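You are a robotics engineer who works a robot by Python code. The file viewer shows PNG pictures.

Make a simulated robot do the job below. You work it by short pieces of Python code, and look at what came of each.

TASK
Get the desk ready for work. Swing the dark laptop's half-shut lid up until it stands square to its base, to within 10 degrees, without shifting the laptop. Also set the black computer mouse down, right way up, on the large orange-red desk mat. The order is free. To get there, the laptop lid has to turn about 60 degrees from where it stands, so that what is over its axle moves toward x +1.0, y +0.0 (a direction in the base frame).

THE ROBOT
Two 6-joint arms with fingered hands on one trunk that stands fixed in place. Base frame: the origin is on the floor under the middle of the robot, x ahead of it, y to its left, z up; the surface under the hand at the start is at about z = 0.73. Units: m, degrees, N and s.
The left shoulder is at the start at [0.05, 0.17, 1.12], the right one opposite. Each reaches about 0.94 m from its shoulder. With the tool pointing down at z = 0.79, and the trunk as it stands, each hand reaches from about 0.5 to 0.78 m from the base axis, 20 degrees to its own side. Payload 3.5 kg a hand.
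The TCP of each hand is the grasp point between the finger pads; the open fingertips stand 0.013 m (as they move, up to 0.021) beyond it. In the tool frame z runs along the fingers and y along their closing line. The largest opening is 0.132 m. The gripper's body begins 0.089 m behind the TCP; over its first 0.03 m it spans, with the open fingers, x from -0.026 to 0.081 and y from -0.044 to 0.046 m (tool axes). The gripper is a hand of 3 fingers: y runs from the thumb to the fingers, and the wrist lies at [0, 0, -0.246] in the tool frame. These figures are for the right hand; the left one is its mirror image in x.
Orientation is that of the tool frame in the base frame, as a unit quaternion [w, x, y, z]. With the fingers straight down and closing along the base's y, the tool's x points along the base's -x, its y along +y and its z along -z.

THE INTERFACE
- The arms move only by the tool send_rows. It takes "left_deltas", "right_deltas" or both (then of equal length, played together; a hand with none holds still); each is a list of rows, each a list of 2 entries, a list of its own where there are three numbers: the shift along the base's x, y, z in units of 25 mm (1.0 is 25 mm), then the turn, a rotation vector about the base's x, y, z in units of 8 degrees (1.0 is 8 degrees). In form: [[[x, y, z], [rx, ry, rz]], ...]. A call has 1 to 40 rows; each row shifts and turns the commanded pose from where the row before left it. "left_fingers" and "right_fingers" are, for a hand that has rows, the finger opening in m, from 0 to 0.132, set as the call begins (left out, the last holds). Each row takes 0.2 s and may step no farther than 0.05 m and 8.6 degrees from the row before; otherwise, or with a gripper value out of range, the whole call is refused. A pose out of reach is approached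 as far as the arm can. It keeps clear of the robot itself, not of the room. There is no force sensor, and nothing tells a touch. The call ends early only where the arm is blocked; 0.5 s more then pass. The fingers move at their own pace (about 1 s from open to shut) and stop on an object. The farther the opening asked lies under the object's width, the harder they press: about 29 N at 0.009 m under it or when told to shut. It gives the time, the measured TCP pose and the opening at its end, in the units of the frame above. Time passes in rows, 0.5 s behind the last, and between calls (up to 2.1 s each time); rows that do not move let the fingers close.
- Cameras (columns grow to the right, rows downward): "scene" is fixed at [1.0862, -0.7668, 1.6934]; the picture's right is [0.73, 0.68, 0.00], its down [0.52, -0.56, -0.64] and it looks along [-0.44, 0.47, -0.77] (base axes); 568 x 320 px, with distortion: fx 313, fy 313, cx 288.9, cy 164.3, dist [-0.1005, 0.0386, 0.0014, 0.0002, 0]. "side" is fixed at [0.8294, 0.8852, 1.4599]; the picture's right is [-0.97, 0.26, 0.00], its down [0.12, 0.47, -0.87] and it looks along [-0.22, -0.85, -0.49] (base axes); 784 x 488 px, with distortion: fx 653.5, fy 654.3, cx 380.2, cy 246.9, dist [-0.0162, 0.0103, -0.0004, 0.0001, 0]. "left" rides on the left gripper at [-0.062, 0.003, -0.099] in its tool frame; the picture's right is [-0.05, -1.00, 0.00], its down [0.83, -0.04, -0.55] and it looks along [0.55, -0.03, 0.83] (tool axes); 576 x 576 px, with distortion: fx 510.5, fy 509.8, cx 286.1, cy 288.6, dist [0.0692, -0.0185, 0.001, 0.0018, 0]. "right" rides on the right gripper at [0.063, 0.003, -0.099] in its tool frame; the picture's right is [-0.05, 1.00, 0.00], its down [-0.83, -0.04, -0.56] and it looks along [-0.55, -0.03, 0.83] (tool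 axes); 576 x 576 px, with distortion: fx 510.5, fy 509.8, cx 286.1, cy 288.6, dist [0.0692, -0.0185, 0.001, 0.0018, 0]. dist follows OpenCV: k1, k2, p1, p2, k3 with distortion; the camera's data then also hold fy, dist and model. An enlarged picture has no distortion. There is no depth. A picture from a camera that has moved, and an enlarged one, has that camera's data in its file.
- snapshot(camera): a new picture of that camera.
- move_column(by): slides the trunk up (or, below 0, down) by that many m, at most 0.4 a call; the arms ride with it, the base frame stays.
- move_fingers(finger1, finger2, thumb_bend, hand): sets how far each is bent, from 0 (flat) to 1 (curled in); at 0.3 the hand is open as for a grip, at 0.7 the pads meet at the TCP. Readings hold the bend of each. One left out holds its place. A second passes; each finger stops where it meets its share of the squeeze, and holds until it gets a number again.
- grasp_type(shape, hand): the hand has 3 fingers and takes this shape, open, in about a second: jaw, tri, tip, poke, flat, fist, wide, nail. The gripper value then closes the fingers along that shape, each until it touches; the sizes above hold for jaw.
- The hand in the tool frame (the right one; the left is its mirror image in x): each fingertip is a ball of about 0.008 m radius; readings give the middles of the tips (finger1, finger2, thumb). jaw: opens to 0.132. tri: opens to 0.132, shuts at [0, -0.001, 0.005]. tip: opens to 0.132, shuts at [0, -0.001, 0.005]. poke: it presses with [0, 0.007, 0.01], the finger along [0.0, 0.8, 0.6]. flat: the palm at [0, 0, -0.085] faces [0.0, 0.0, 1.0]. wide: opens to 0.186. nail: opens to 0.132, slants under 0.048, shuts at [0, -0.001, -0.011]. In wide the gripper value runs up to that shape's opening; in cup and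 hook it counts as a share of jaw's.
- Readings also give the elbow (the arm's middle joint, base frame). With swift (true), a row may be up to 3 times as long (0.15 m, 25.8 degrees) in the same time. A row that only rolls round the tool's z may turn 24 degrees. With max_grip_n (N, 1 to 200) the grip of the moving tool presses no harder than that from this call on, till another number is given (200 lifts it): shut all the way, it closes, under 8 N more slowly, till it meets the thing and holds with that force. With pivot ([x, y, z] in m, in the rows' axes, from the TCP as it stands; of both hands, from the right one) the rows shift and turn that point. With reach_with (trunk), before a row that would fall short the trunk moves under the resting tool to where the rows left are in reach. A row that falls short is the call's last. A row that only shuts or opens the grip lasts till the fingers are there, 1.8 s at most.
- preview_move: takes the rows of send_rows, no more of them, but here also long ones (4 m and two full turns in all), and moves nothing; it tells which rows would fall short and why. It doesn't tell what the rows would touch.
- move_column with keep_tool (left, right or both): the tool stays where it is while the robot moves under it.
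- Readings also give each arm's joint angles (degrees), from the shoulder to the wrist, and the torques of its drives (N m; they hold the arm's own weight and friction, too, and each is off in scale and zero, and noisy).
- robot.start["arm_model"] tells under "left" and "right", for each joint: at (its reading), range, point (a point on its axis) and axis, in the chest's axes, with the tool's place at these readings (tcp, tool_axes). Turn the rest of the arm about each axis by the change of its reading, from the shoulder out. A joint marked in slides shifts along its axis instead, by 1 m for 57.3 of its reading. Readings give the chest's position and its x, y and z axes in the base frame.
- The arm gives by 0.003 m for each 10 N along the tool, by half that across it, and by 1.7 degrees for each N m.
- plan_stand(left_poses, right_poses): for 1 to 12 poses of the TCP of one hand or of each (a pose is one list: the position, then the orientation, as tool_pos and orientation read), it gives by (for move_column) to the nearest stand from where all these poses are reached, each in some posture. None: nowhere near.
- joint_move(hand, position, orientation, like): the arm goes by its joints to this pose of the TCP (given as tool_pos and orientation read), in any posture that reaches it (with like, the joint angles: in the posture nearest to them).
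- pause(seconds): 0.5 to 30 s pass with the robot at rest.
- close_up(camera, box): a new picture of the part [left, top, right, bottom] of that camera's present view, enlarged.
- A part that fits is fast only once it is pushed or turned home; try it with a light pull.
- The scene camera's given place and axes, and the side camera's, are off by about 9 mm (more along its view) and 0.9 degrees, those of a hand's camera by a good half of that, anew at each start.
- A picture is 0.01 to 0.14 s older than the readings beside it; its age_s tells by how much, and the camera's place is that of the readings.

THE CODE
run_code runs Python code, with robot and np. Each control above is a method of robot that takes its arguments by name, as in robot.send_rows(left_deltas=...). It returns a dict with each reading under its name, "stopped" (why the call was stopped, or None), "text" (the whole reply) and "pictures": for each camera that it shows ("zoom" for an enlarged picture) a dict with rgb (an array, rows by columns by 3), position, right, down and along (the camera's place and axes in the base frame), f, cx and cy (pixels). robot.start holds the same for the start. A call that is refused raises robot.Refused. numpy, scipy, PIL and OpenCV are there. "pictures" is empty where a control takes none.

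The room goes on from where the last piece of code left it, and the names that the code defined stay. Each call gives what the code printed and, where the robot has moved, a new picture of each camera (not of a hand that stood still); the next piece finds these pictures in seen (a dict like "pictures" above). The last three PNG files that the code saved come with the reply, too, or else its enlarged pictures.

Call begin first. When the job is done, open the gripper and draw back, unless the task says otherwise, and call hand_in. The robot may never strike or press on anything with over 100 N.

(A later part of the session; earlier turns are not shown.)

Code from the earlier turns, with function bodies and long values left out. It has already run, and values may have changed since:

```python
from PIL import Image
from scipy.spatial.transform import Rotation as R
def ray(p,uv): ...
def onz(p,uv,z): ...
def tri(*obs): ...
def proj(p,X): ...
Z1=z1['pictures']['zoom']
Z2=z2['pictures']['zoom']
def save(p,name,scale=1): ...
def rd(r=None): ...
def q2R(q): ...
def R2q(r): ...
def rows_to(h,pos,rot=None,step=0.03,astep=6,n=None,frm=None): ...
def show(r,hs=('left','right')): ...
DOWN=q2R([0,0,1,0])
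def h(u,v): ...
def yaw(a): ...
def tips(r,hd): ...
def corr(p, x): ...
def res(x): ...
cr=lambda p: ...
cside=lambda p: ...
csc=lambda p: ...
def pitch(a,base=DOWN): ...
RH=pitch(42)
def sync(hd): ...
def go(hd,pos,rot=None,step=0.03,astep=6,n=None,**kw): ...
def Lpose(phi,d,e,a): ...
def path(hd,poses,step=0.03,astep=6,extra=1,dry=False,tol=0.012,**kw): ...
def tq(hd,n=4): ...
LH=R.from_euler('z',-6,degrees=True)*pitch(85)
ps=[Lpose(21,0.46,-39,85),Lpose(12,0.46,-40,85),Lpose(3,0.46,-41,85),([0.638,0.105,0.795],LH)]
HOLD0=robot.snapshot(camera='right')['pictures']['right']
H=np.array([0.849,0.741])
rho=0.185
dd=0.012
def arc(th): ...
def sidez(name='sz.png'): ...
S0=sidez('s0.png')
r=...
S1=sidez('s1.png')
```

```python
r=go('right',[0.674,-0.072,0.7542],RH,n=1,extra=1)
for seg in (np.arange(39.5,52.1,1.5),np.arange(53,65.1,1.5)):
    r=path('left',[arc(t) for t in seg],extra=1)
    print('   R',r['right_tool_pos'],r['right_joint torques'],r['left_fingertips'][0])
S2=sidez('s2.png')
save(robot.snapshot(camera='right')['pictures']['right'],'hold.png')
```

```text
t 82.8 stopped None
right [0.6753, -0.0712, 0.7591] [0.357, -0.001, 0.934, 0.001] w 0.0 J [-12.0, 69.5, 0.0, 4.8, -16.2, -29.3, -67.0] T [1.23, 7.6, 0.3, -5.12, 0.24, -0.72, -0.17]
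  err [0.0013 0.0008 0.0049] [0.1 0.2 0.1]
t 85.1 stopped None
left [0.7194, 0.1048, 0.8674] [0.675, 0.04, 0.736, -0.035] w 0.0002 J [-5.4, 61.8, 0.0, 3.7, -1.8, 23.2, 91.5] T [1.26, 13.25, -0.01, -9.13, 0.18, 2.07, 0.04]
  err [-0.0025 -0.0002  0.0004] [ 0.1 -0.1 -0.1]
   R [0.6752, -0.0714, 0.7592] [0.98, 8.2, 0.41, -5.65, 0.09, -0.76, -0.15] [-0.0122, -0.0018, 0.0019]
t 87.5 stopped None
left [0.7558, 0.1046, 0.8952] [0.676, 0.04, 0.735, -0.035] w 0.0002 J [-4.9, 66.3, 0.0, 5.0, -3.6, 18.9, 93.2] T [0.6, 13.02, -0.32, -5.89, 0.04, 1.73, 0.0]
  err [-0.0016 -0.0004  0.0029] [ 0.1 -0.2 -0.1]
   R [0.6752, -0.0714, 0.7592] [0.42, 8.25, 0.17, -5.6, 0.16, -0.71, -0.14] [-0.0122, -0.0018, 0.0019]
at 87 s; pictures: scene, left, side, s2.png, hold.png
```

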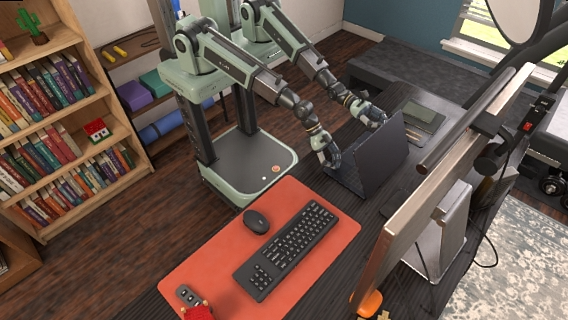

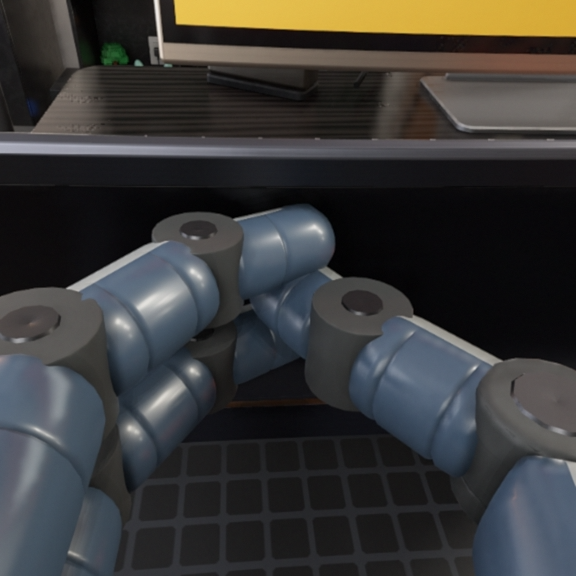

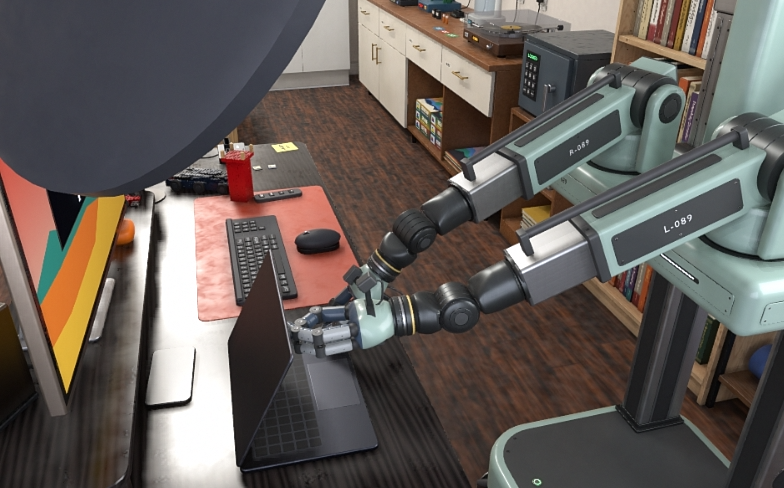

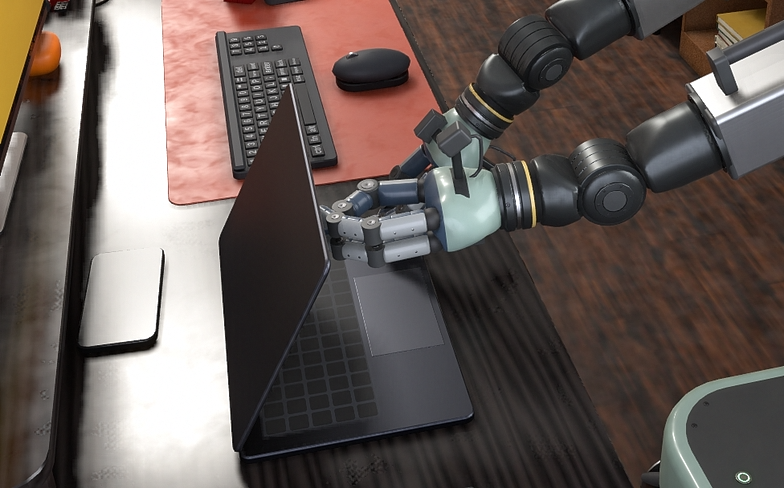

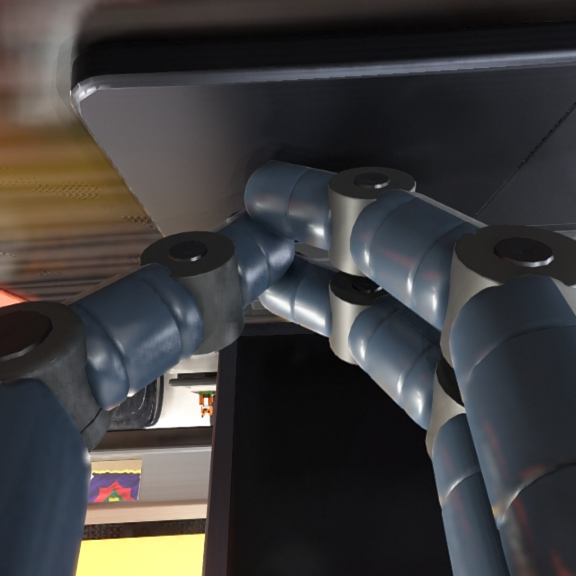

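```python
def ony(p,uv,y):
    o,v=ray(p,uv); return o+v*(y-o[1])/v[1]
for nm,p,a,b in (('s0',S0,(439,325),(381,141)),('s1',S1,(422,311),(367,126)),('s2',S2,(329,266),(291,84))):
    for uv,y in ((a,0.1977),(b,-0.1065)):
        X=ony(cside(p),uv,y);v=np.array([X[0],X[2]])-H
        print(nm,X.round(4),'ang',np.degrees(np.arctan2(v[1],-v[0])).round(1),'len',np.linalg.norm(v).round(4))
for seg in (np.arange(66.5,77.1,1.5),np.arange(78.5,89.1,1.5)):
    r=path('left',[arc(t) for t in seg],extra=1)
    print('   R',r['right_tool_pos'],r['right_joint torques'],r['left_fingertips'][0])
S3=sidez('s3.png')
save(robot.snapshot(camera='right')['pictures']['right'],'hold.png')
C3=robot.close_up(camera='scene',box=[300,90,450,210])['pictures']['zoom'];save(C3,'c3.png',2)
```

```text
s0 [0.678  0.1977 0.8465] ang 31.7 len 0.2009
s0 [ 0.6706 -0.1065  0.8413] ang 29.3 len 0.2047
s1 [0.6919 0.1977 0.8644] ang 38.2 len 0.1997
s1 [ 0.6846 -0.1065  0.8621] ang 36.4 len 0.2042
s2 [0.7642 0.1977 0.9252] ang 65.3 len 0.2028
s2 [ 0.7593 -0.1065  0.9232] ang 63.8 len 0.2031
t 89.4 stopped None
left [0.7918, 0.1037, 0.9086] [0.675, 0.041, 0.736, -0.036] w 0.0002 J [-4.6, 69.3, 0.0, 6.5, -5.3, 15.9, 94.8] T [1.24, 13.72, 0.0, -5.25, -0.05, 1.55, 0.12]
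  err [-0.0014 -0.0013  0.0013] [ 0.1 -0.1 -0.3]
   R [0.6752, -0.0714, 0.7592] [0.87, 8.24, 0.53, -5.39, 0.14, -0.81, -0.11] [-0.0122, -0.0018, 0.0019]
t 91.6 stopped None
left [0.8284, 0.1037, 0.9163] [0.676, 0.04, 0.735, -0.036] w 0.0002 J [-4.3, 71.3, 0.0, 8.4, -7.4, 14.0, 97.0] T [1.4, 13.71, 0.06, -4.12, 0.14, 1.39, 0.06]
  err [-0.0029 -0.0013  0.0018] [ 0.  -0.2 -0.2]
   R [0.6752, -0.0714, 0.7592] [0.77, 7.94, 0.4, -5.79, 0.09, -0.8, -0.06] [-0.0122, -0.003, 0.0016]
at 92 s; pictures: scene, left, side, s3.png, hold.png, c3.png
```

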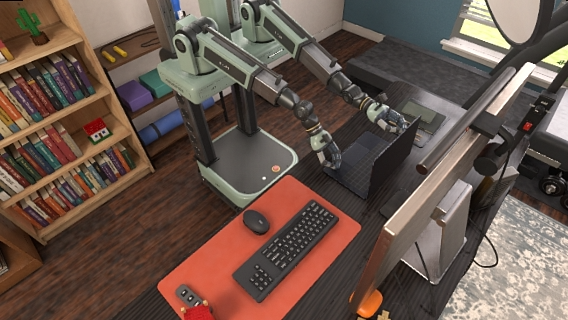

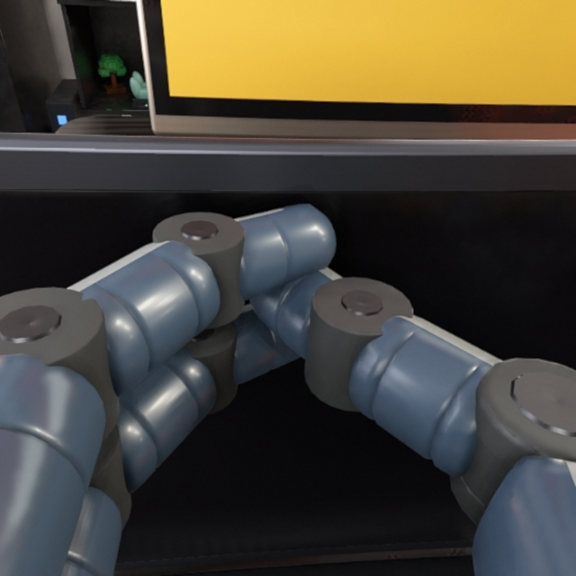

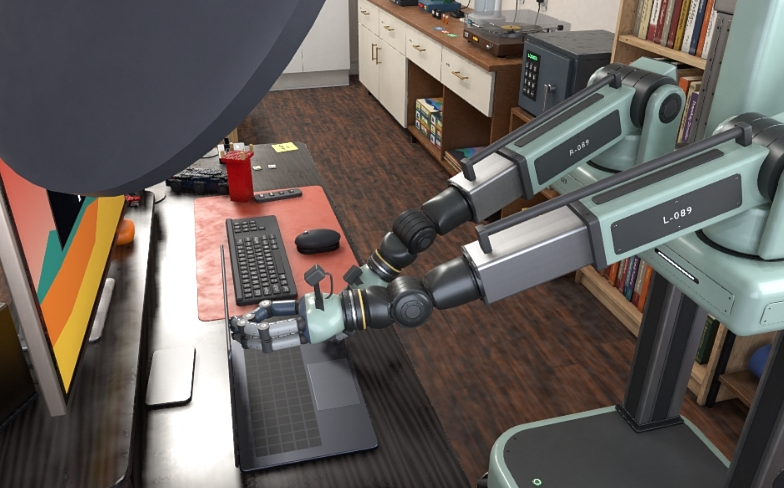

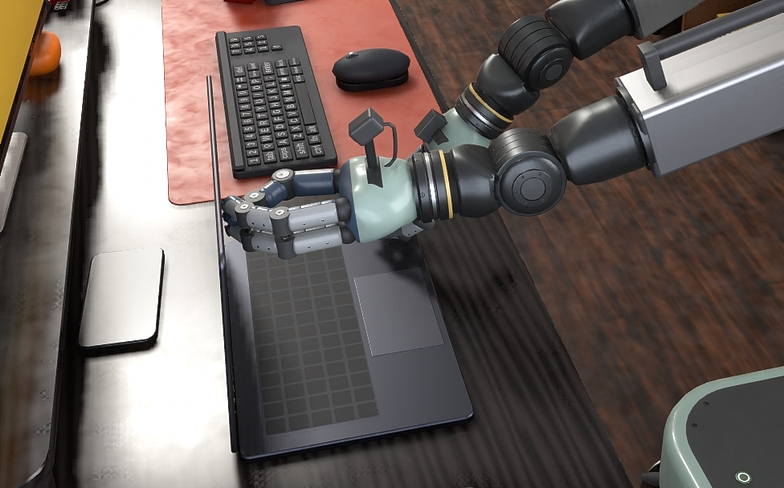

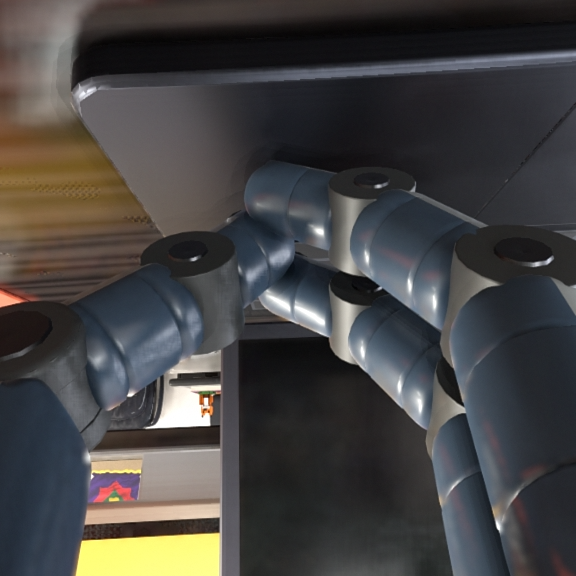

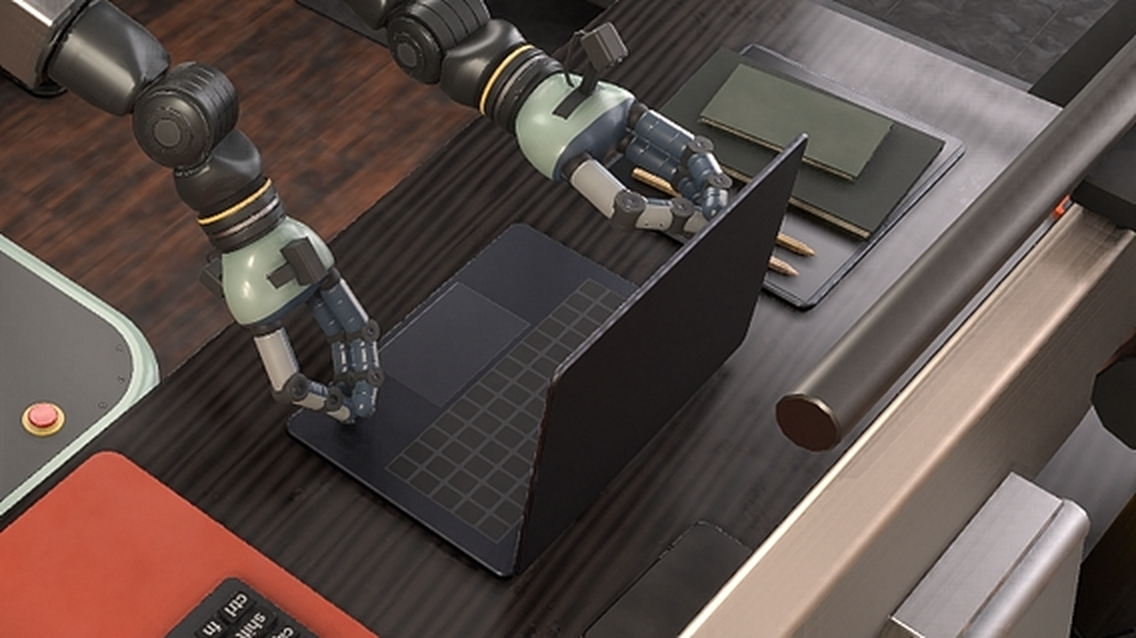

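```python
t1=tri((cside(S3),(209,77)),(csc(C3),h(555,378)));t2=tri((cside(S3),(222,262)),(csc(C3),h(804,136)))
b2=ony(cside(S3),(234,450),0.197); b1=tri((cside(S0),(222,240)),(csc(C3),h(513,572)))
print(t1,t2,b1,b2)
v=t2[0]-b2;print('angle +y edge',np.degrees(np.arctan2(v[2],-v[0])))
for t in (t1[0],t2[0]):
    v=np.array([t[0],t[2]])-H;print(np.degrees(np.arctan2(v[1],-v[0])))
```

```text
(array([ 0.8373, -0.1088,  0.9414]), [0.001, 0.001]) (array([0.8425, 0.1958, 0.9439]), [0.0011, 0.0011]) (array([ 0.8479, -0.1079,  0.7438]), [0.0006, 0.0006]) [0.85489322 0.197      0.75042225]
angle +y edge 86.33492376337387
86.65868008946005
88.16512940905726
at 92 s; pictures: none, as the robot has not moved
```

```python
r=path('left',[arc(t) for t in (90,91,92)],extra=2)
r=path('left',[([0.80,0.105,0.916],LH),([0.70,0.13,0.90],LH)],step=0.015)
r=go('right',[0.674,-0.072,0.768],RH,n=4,extra=1)
r=go('right',[0.64,-0.08,0.83],RH,step=0.015,extra=1)
S4=sidez('s4.png')
C4=robot.close_up(camera='scene',box=[300,90,450,210])['pictures']['zoom'];save(C4,'c4.png',2)
```

```text
t 92.7 stopped None
left [0.8389, 0.1041, 0.9177] [0.676, 0.04, 0.735, -0.036] w 0.0002 J [-4.2, 71.7, 0.0, 8.9, -8.1, 13.7, 97.7] T [2.1, 13.8, -0.04, -3.71, 0.01, 1.23, 0.11]
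  err [-0.0021 -0.0009  0.0027] [ 0.  -0.2 -0.2]
t 95.2 stopped None
left [0.6991, 0.1297, 0.9014] [0.675, 0.039, 0.736, -0.035] w 0.0002 J [-1.9, 64.1, 0.0, 1.8, -11.5, 21.3, 100.3] T [0.98, 8.78, -0.09, -9.42, -0.01, 1.18, 0.05]
  err [-0.0009 -0.0003  0.0014] [ 0.1 -0.1 -0. ]
t 96.4 stopped None
right [0.6768, -0.0718, 0.7687] [0.355, -0.001, 0.935, 0.0] w 0.0 J [-12.0, 70.7, 0.0, 4.7, -15.6, -30.6, -67.6] T [-0.32, 13.2, 0.76, -5.33, 0.0, 0.43, -0.09]
  err [0.0028 0.0002 0.0007] [-0.   0.4  0.1]
t 98.0 stopped None
right [0.6423, -0.08, 0.8308] [0.355, -0.001, 0.935, 0.0] w 0.0 J [-12.0, 76.6, 0.0, 1.8, -13.4, -36.3, -70.2] T [-0.23, 12.21, 0.14, -4.39, 0.06, 0.67, 0.0]
  err [0.0023 0.     0.0008] [-0.   0.4  0.1]
at 98 s; pictures: scene, right, left, side, s4.png, c4.png
```

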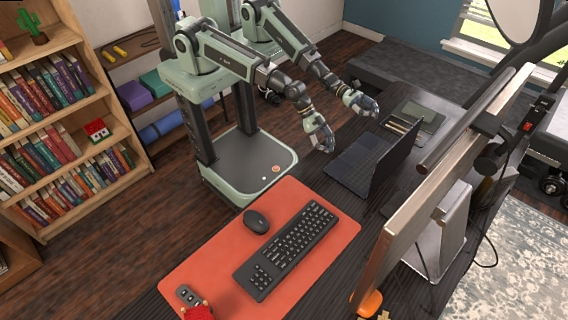

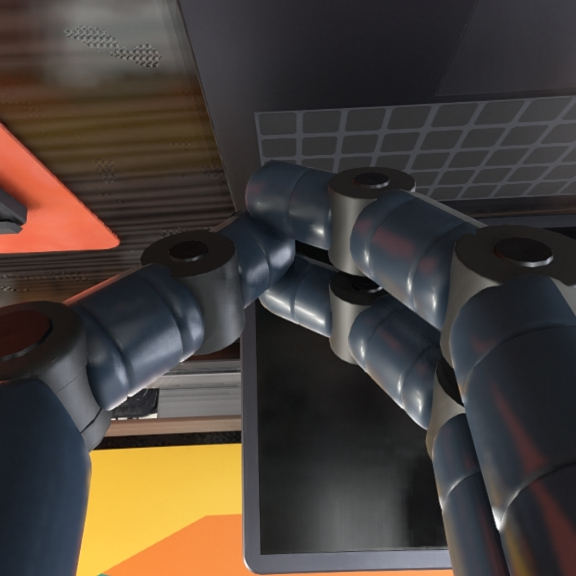

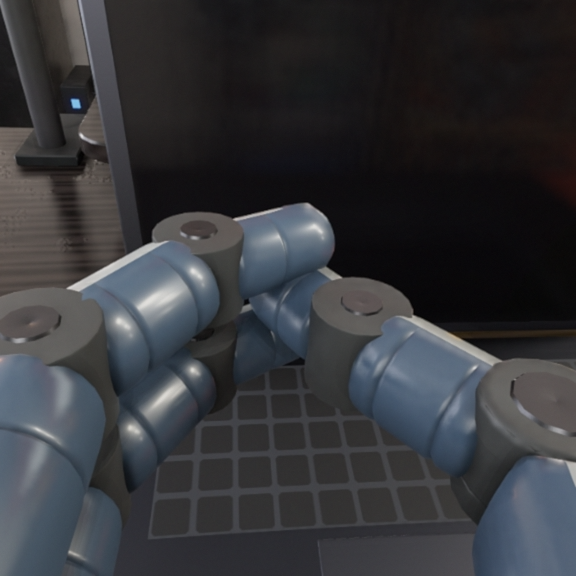

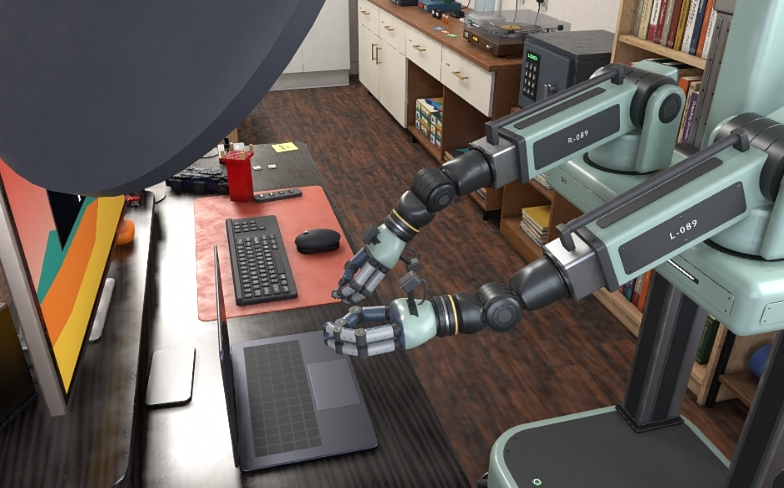

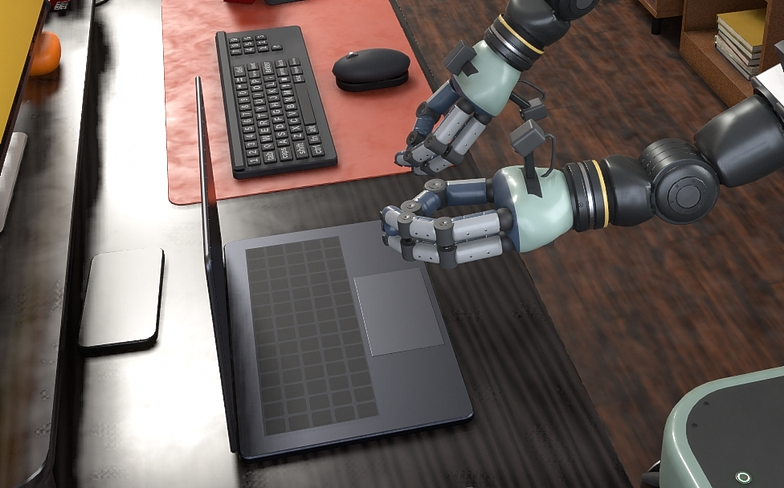

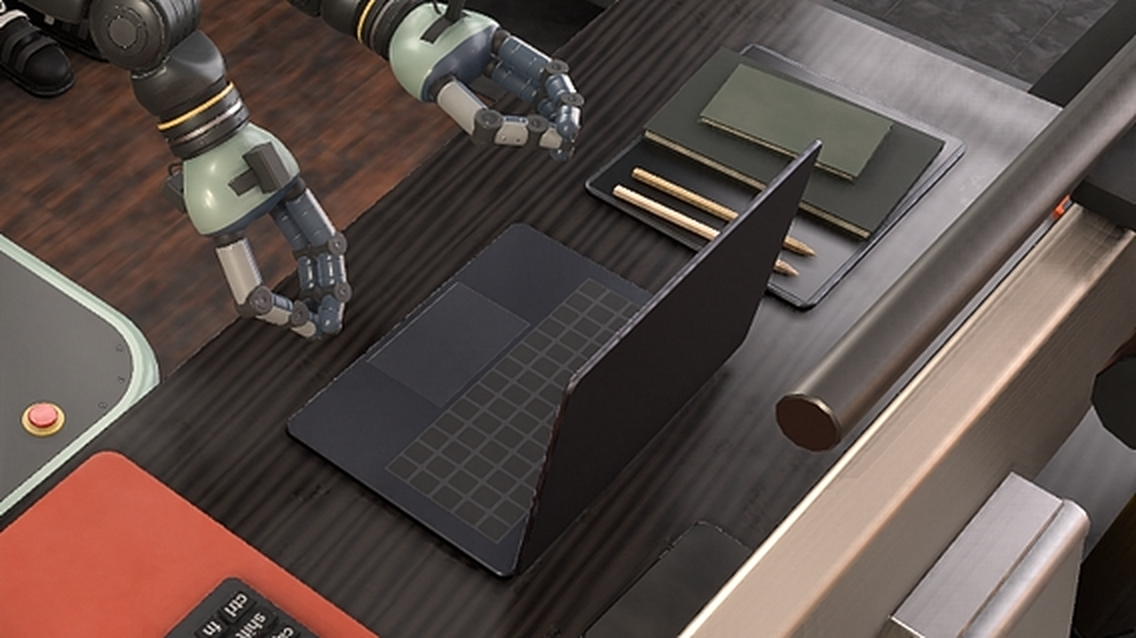

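```python
r=path('left',[Lpose(3,0.45,-24,85),Lpose(21,0.45,-20,80),Lpose(21,0.45,-8,42),Lpose(21,0.46,5,20),Lpose(21,0.48,15,0)],step=0.025)
r=path('right',[([0.62,-0.12,0.90],pitch(28)),([0.53,-0.25,1.0],DOWN)],step=0.025)
Z0=[[[0,0,0],[0,0,0]]]*5
r=rd(robot.send_rows(left_deltas=Z0,right_deltas=Z0,left_fingers=0.132,right_fingers=0.132,max_grip_n=200))
r=rd(robot.pause(seconds=4));show(r)
S5=robot.close_up(camera='side',box=[200,260,460,488])['pictures']['zoom']
S6=sidez('s6.png')
C5=robot.close_up(camera='scene',box=[300,90,450,210])['pictures']['zoom']
bl=lambda a,b:Image.fromarray(((a['rgb'].astype(float)+b['rgb'])/2*1.3).clip(0,255).astype(np.uint8))
bl(S5,Z1).save('blend_side.png');bl(C5,Z2).resize((1136,638)).save('blend_scene.png')
t1=tri((cside(S4),(198,77)),(csc(C4),h(571,387)));t2=tri((cside(S4),(208,262)),(csc(C4),h(818,143)))
print(t1,t2)
for t,b in ((t1[0],np.array([0.847,0,0.743])),(t2[0],np.array([0.852,0,0.745]))):
    v=t-b;print('lid angle',np.degrees(np.arctan2(v[2],-v[0])).round(1))
```

```text
t 104.4 stopped None
left [0.4853, 0.3348, 1.0029] [0.003, -0.182, 0.983, -0.003] w 0.0002 J [20.8, 105.6, 0.0, 3.5, 0.3, -105.4, 90.2] T [1.18, 10.24, 0.15, 7.48, -0.01, 0.09, 0.04]
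  err [ 0.0025 -0.0014  0.0047] [-0.3 -0.4 -0. ]
t 107.3 stopped None
right [0.5344, -0.2494, 1.0038] [0.0, 0.0, 1.0, 0.0] w 0.0 J [9.3, 104.9, 0.0, 5.0, 0.1, -104.9, -99.3] T [-0.58, 12.98, 0.53, 8.88, 0.17, -0.13, -0.11]
  err [0.0044 0.0006 0.0038] [0. 0. 0.]
t 113.2 stopped None
left [0.4854, 0.3348, 1.003] [0.002, -0.182, 0.983, -0.003] w 0.1319 J [20.8, 105.6, 0.0, 3.5, 0.3, -105.5, 90.2] T [0.84, 9.75, -0.05, 7.28, -0.09, 0.15, 0.1]
right [0.5346, -0.2491, 1.0038] [0.0, 0.0, 1.0, -0.001] w 0.1316 J [9.2, 104.9, 0.0, 5.0, 0.0, -104.9, -99.2] T [-0.22, 13.16, 0.87, 8.14, 0.28, -0.06, -0.1]
(array([ 0.8483, -0.1093,  0.9424]), [0.0005, 0.0005]) (array([0.853 , 0.1944, 0.9448]), [0.0007, 0.0007])
lid angle 90.4
lid angle 90.3
at 113 s; pictures: scene, right, left, side, s6.png, blend_side.png, blend_scene.png
```

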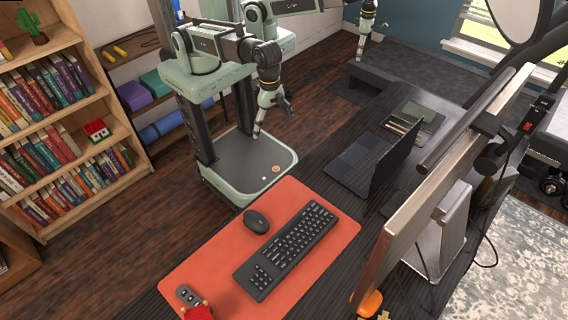

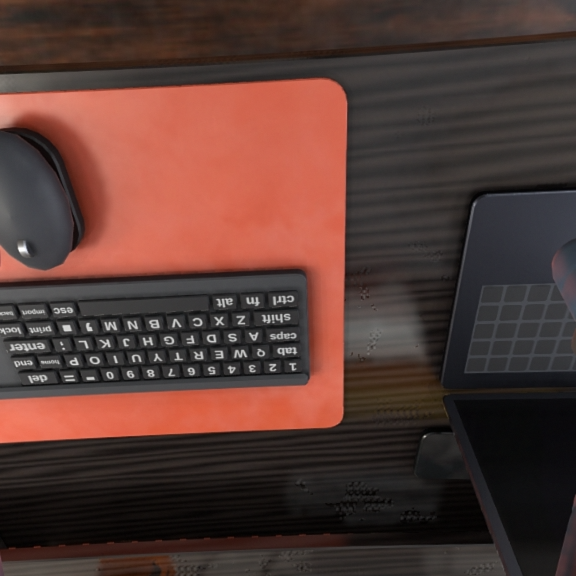

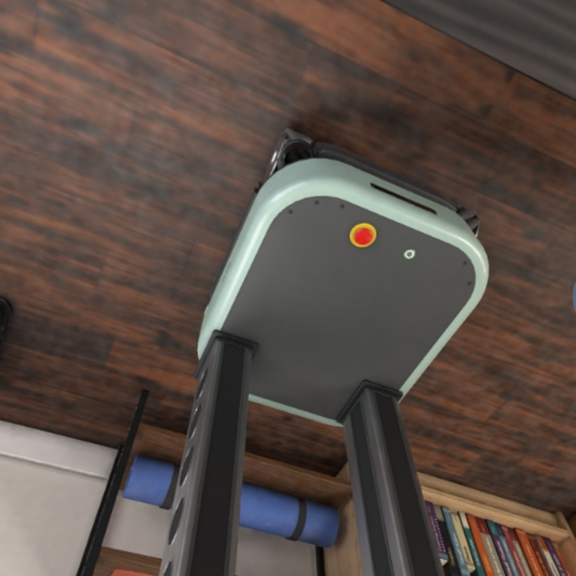

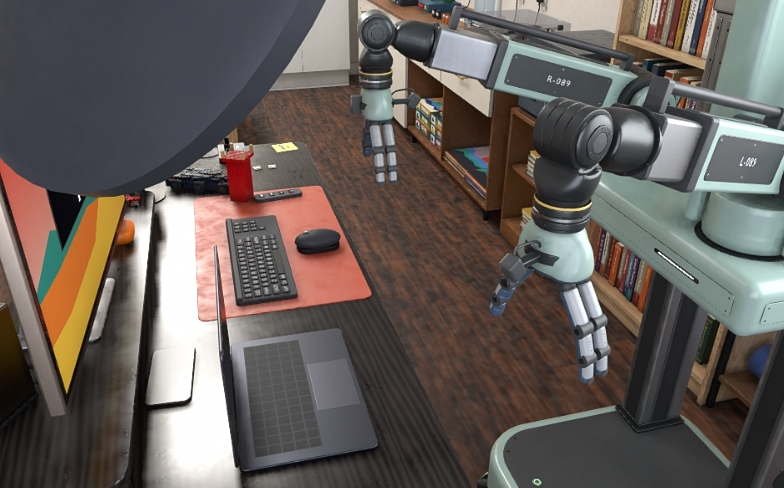

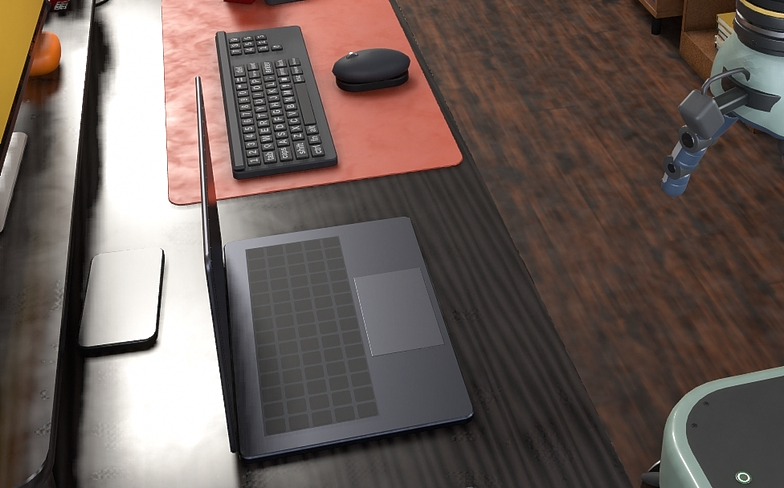

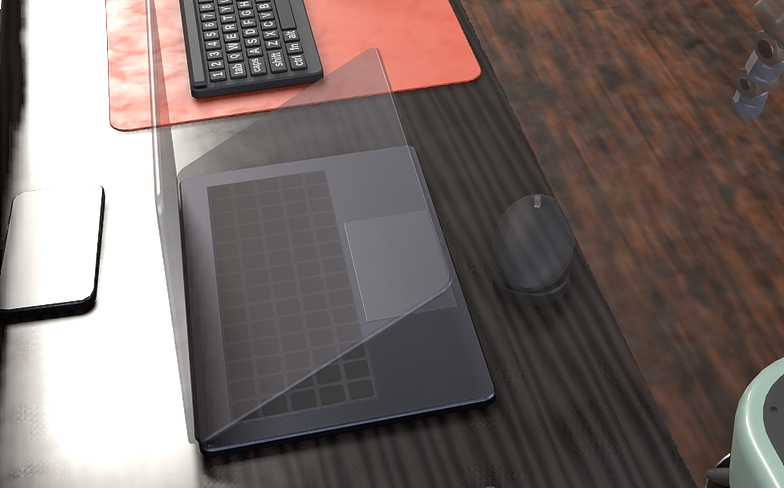

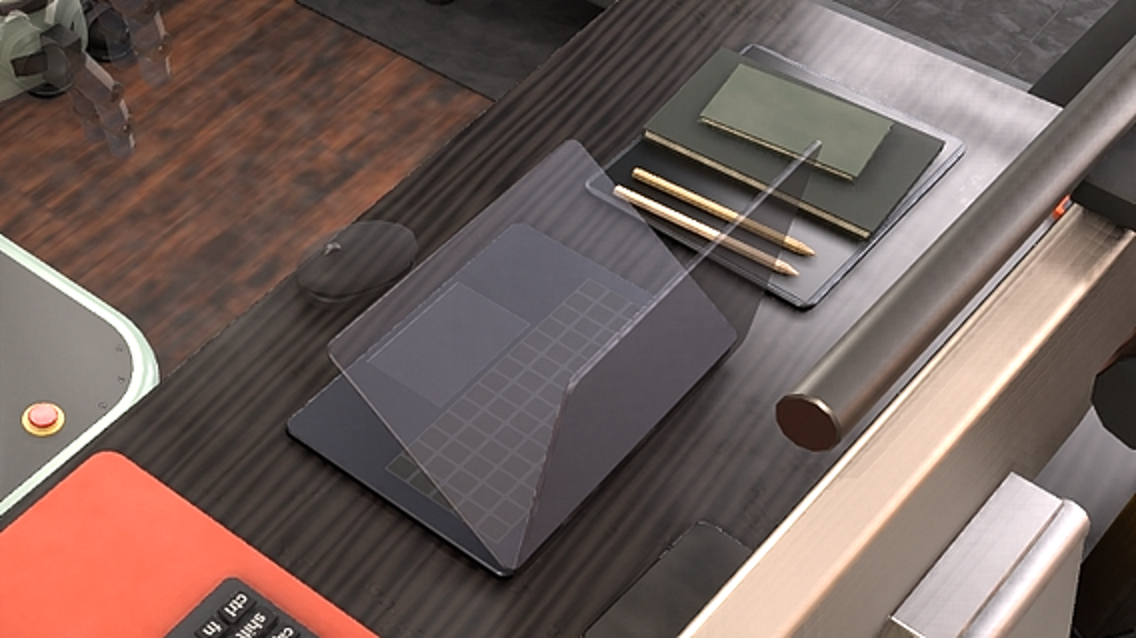

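Request:
hand_in()

```text
Handed in.
```

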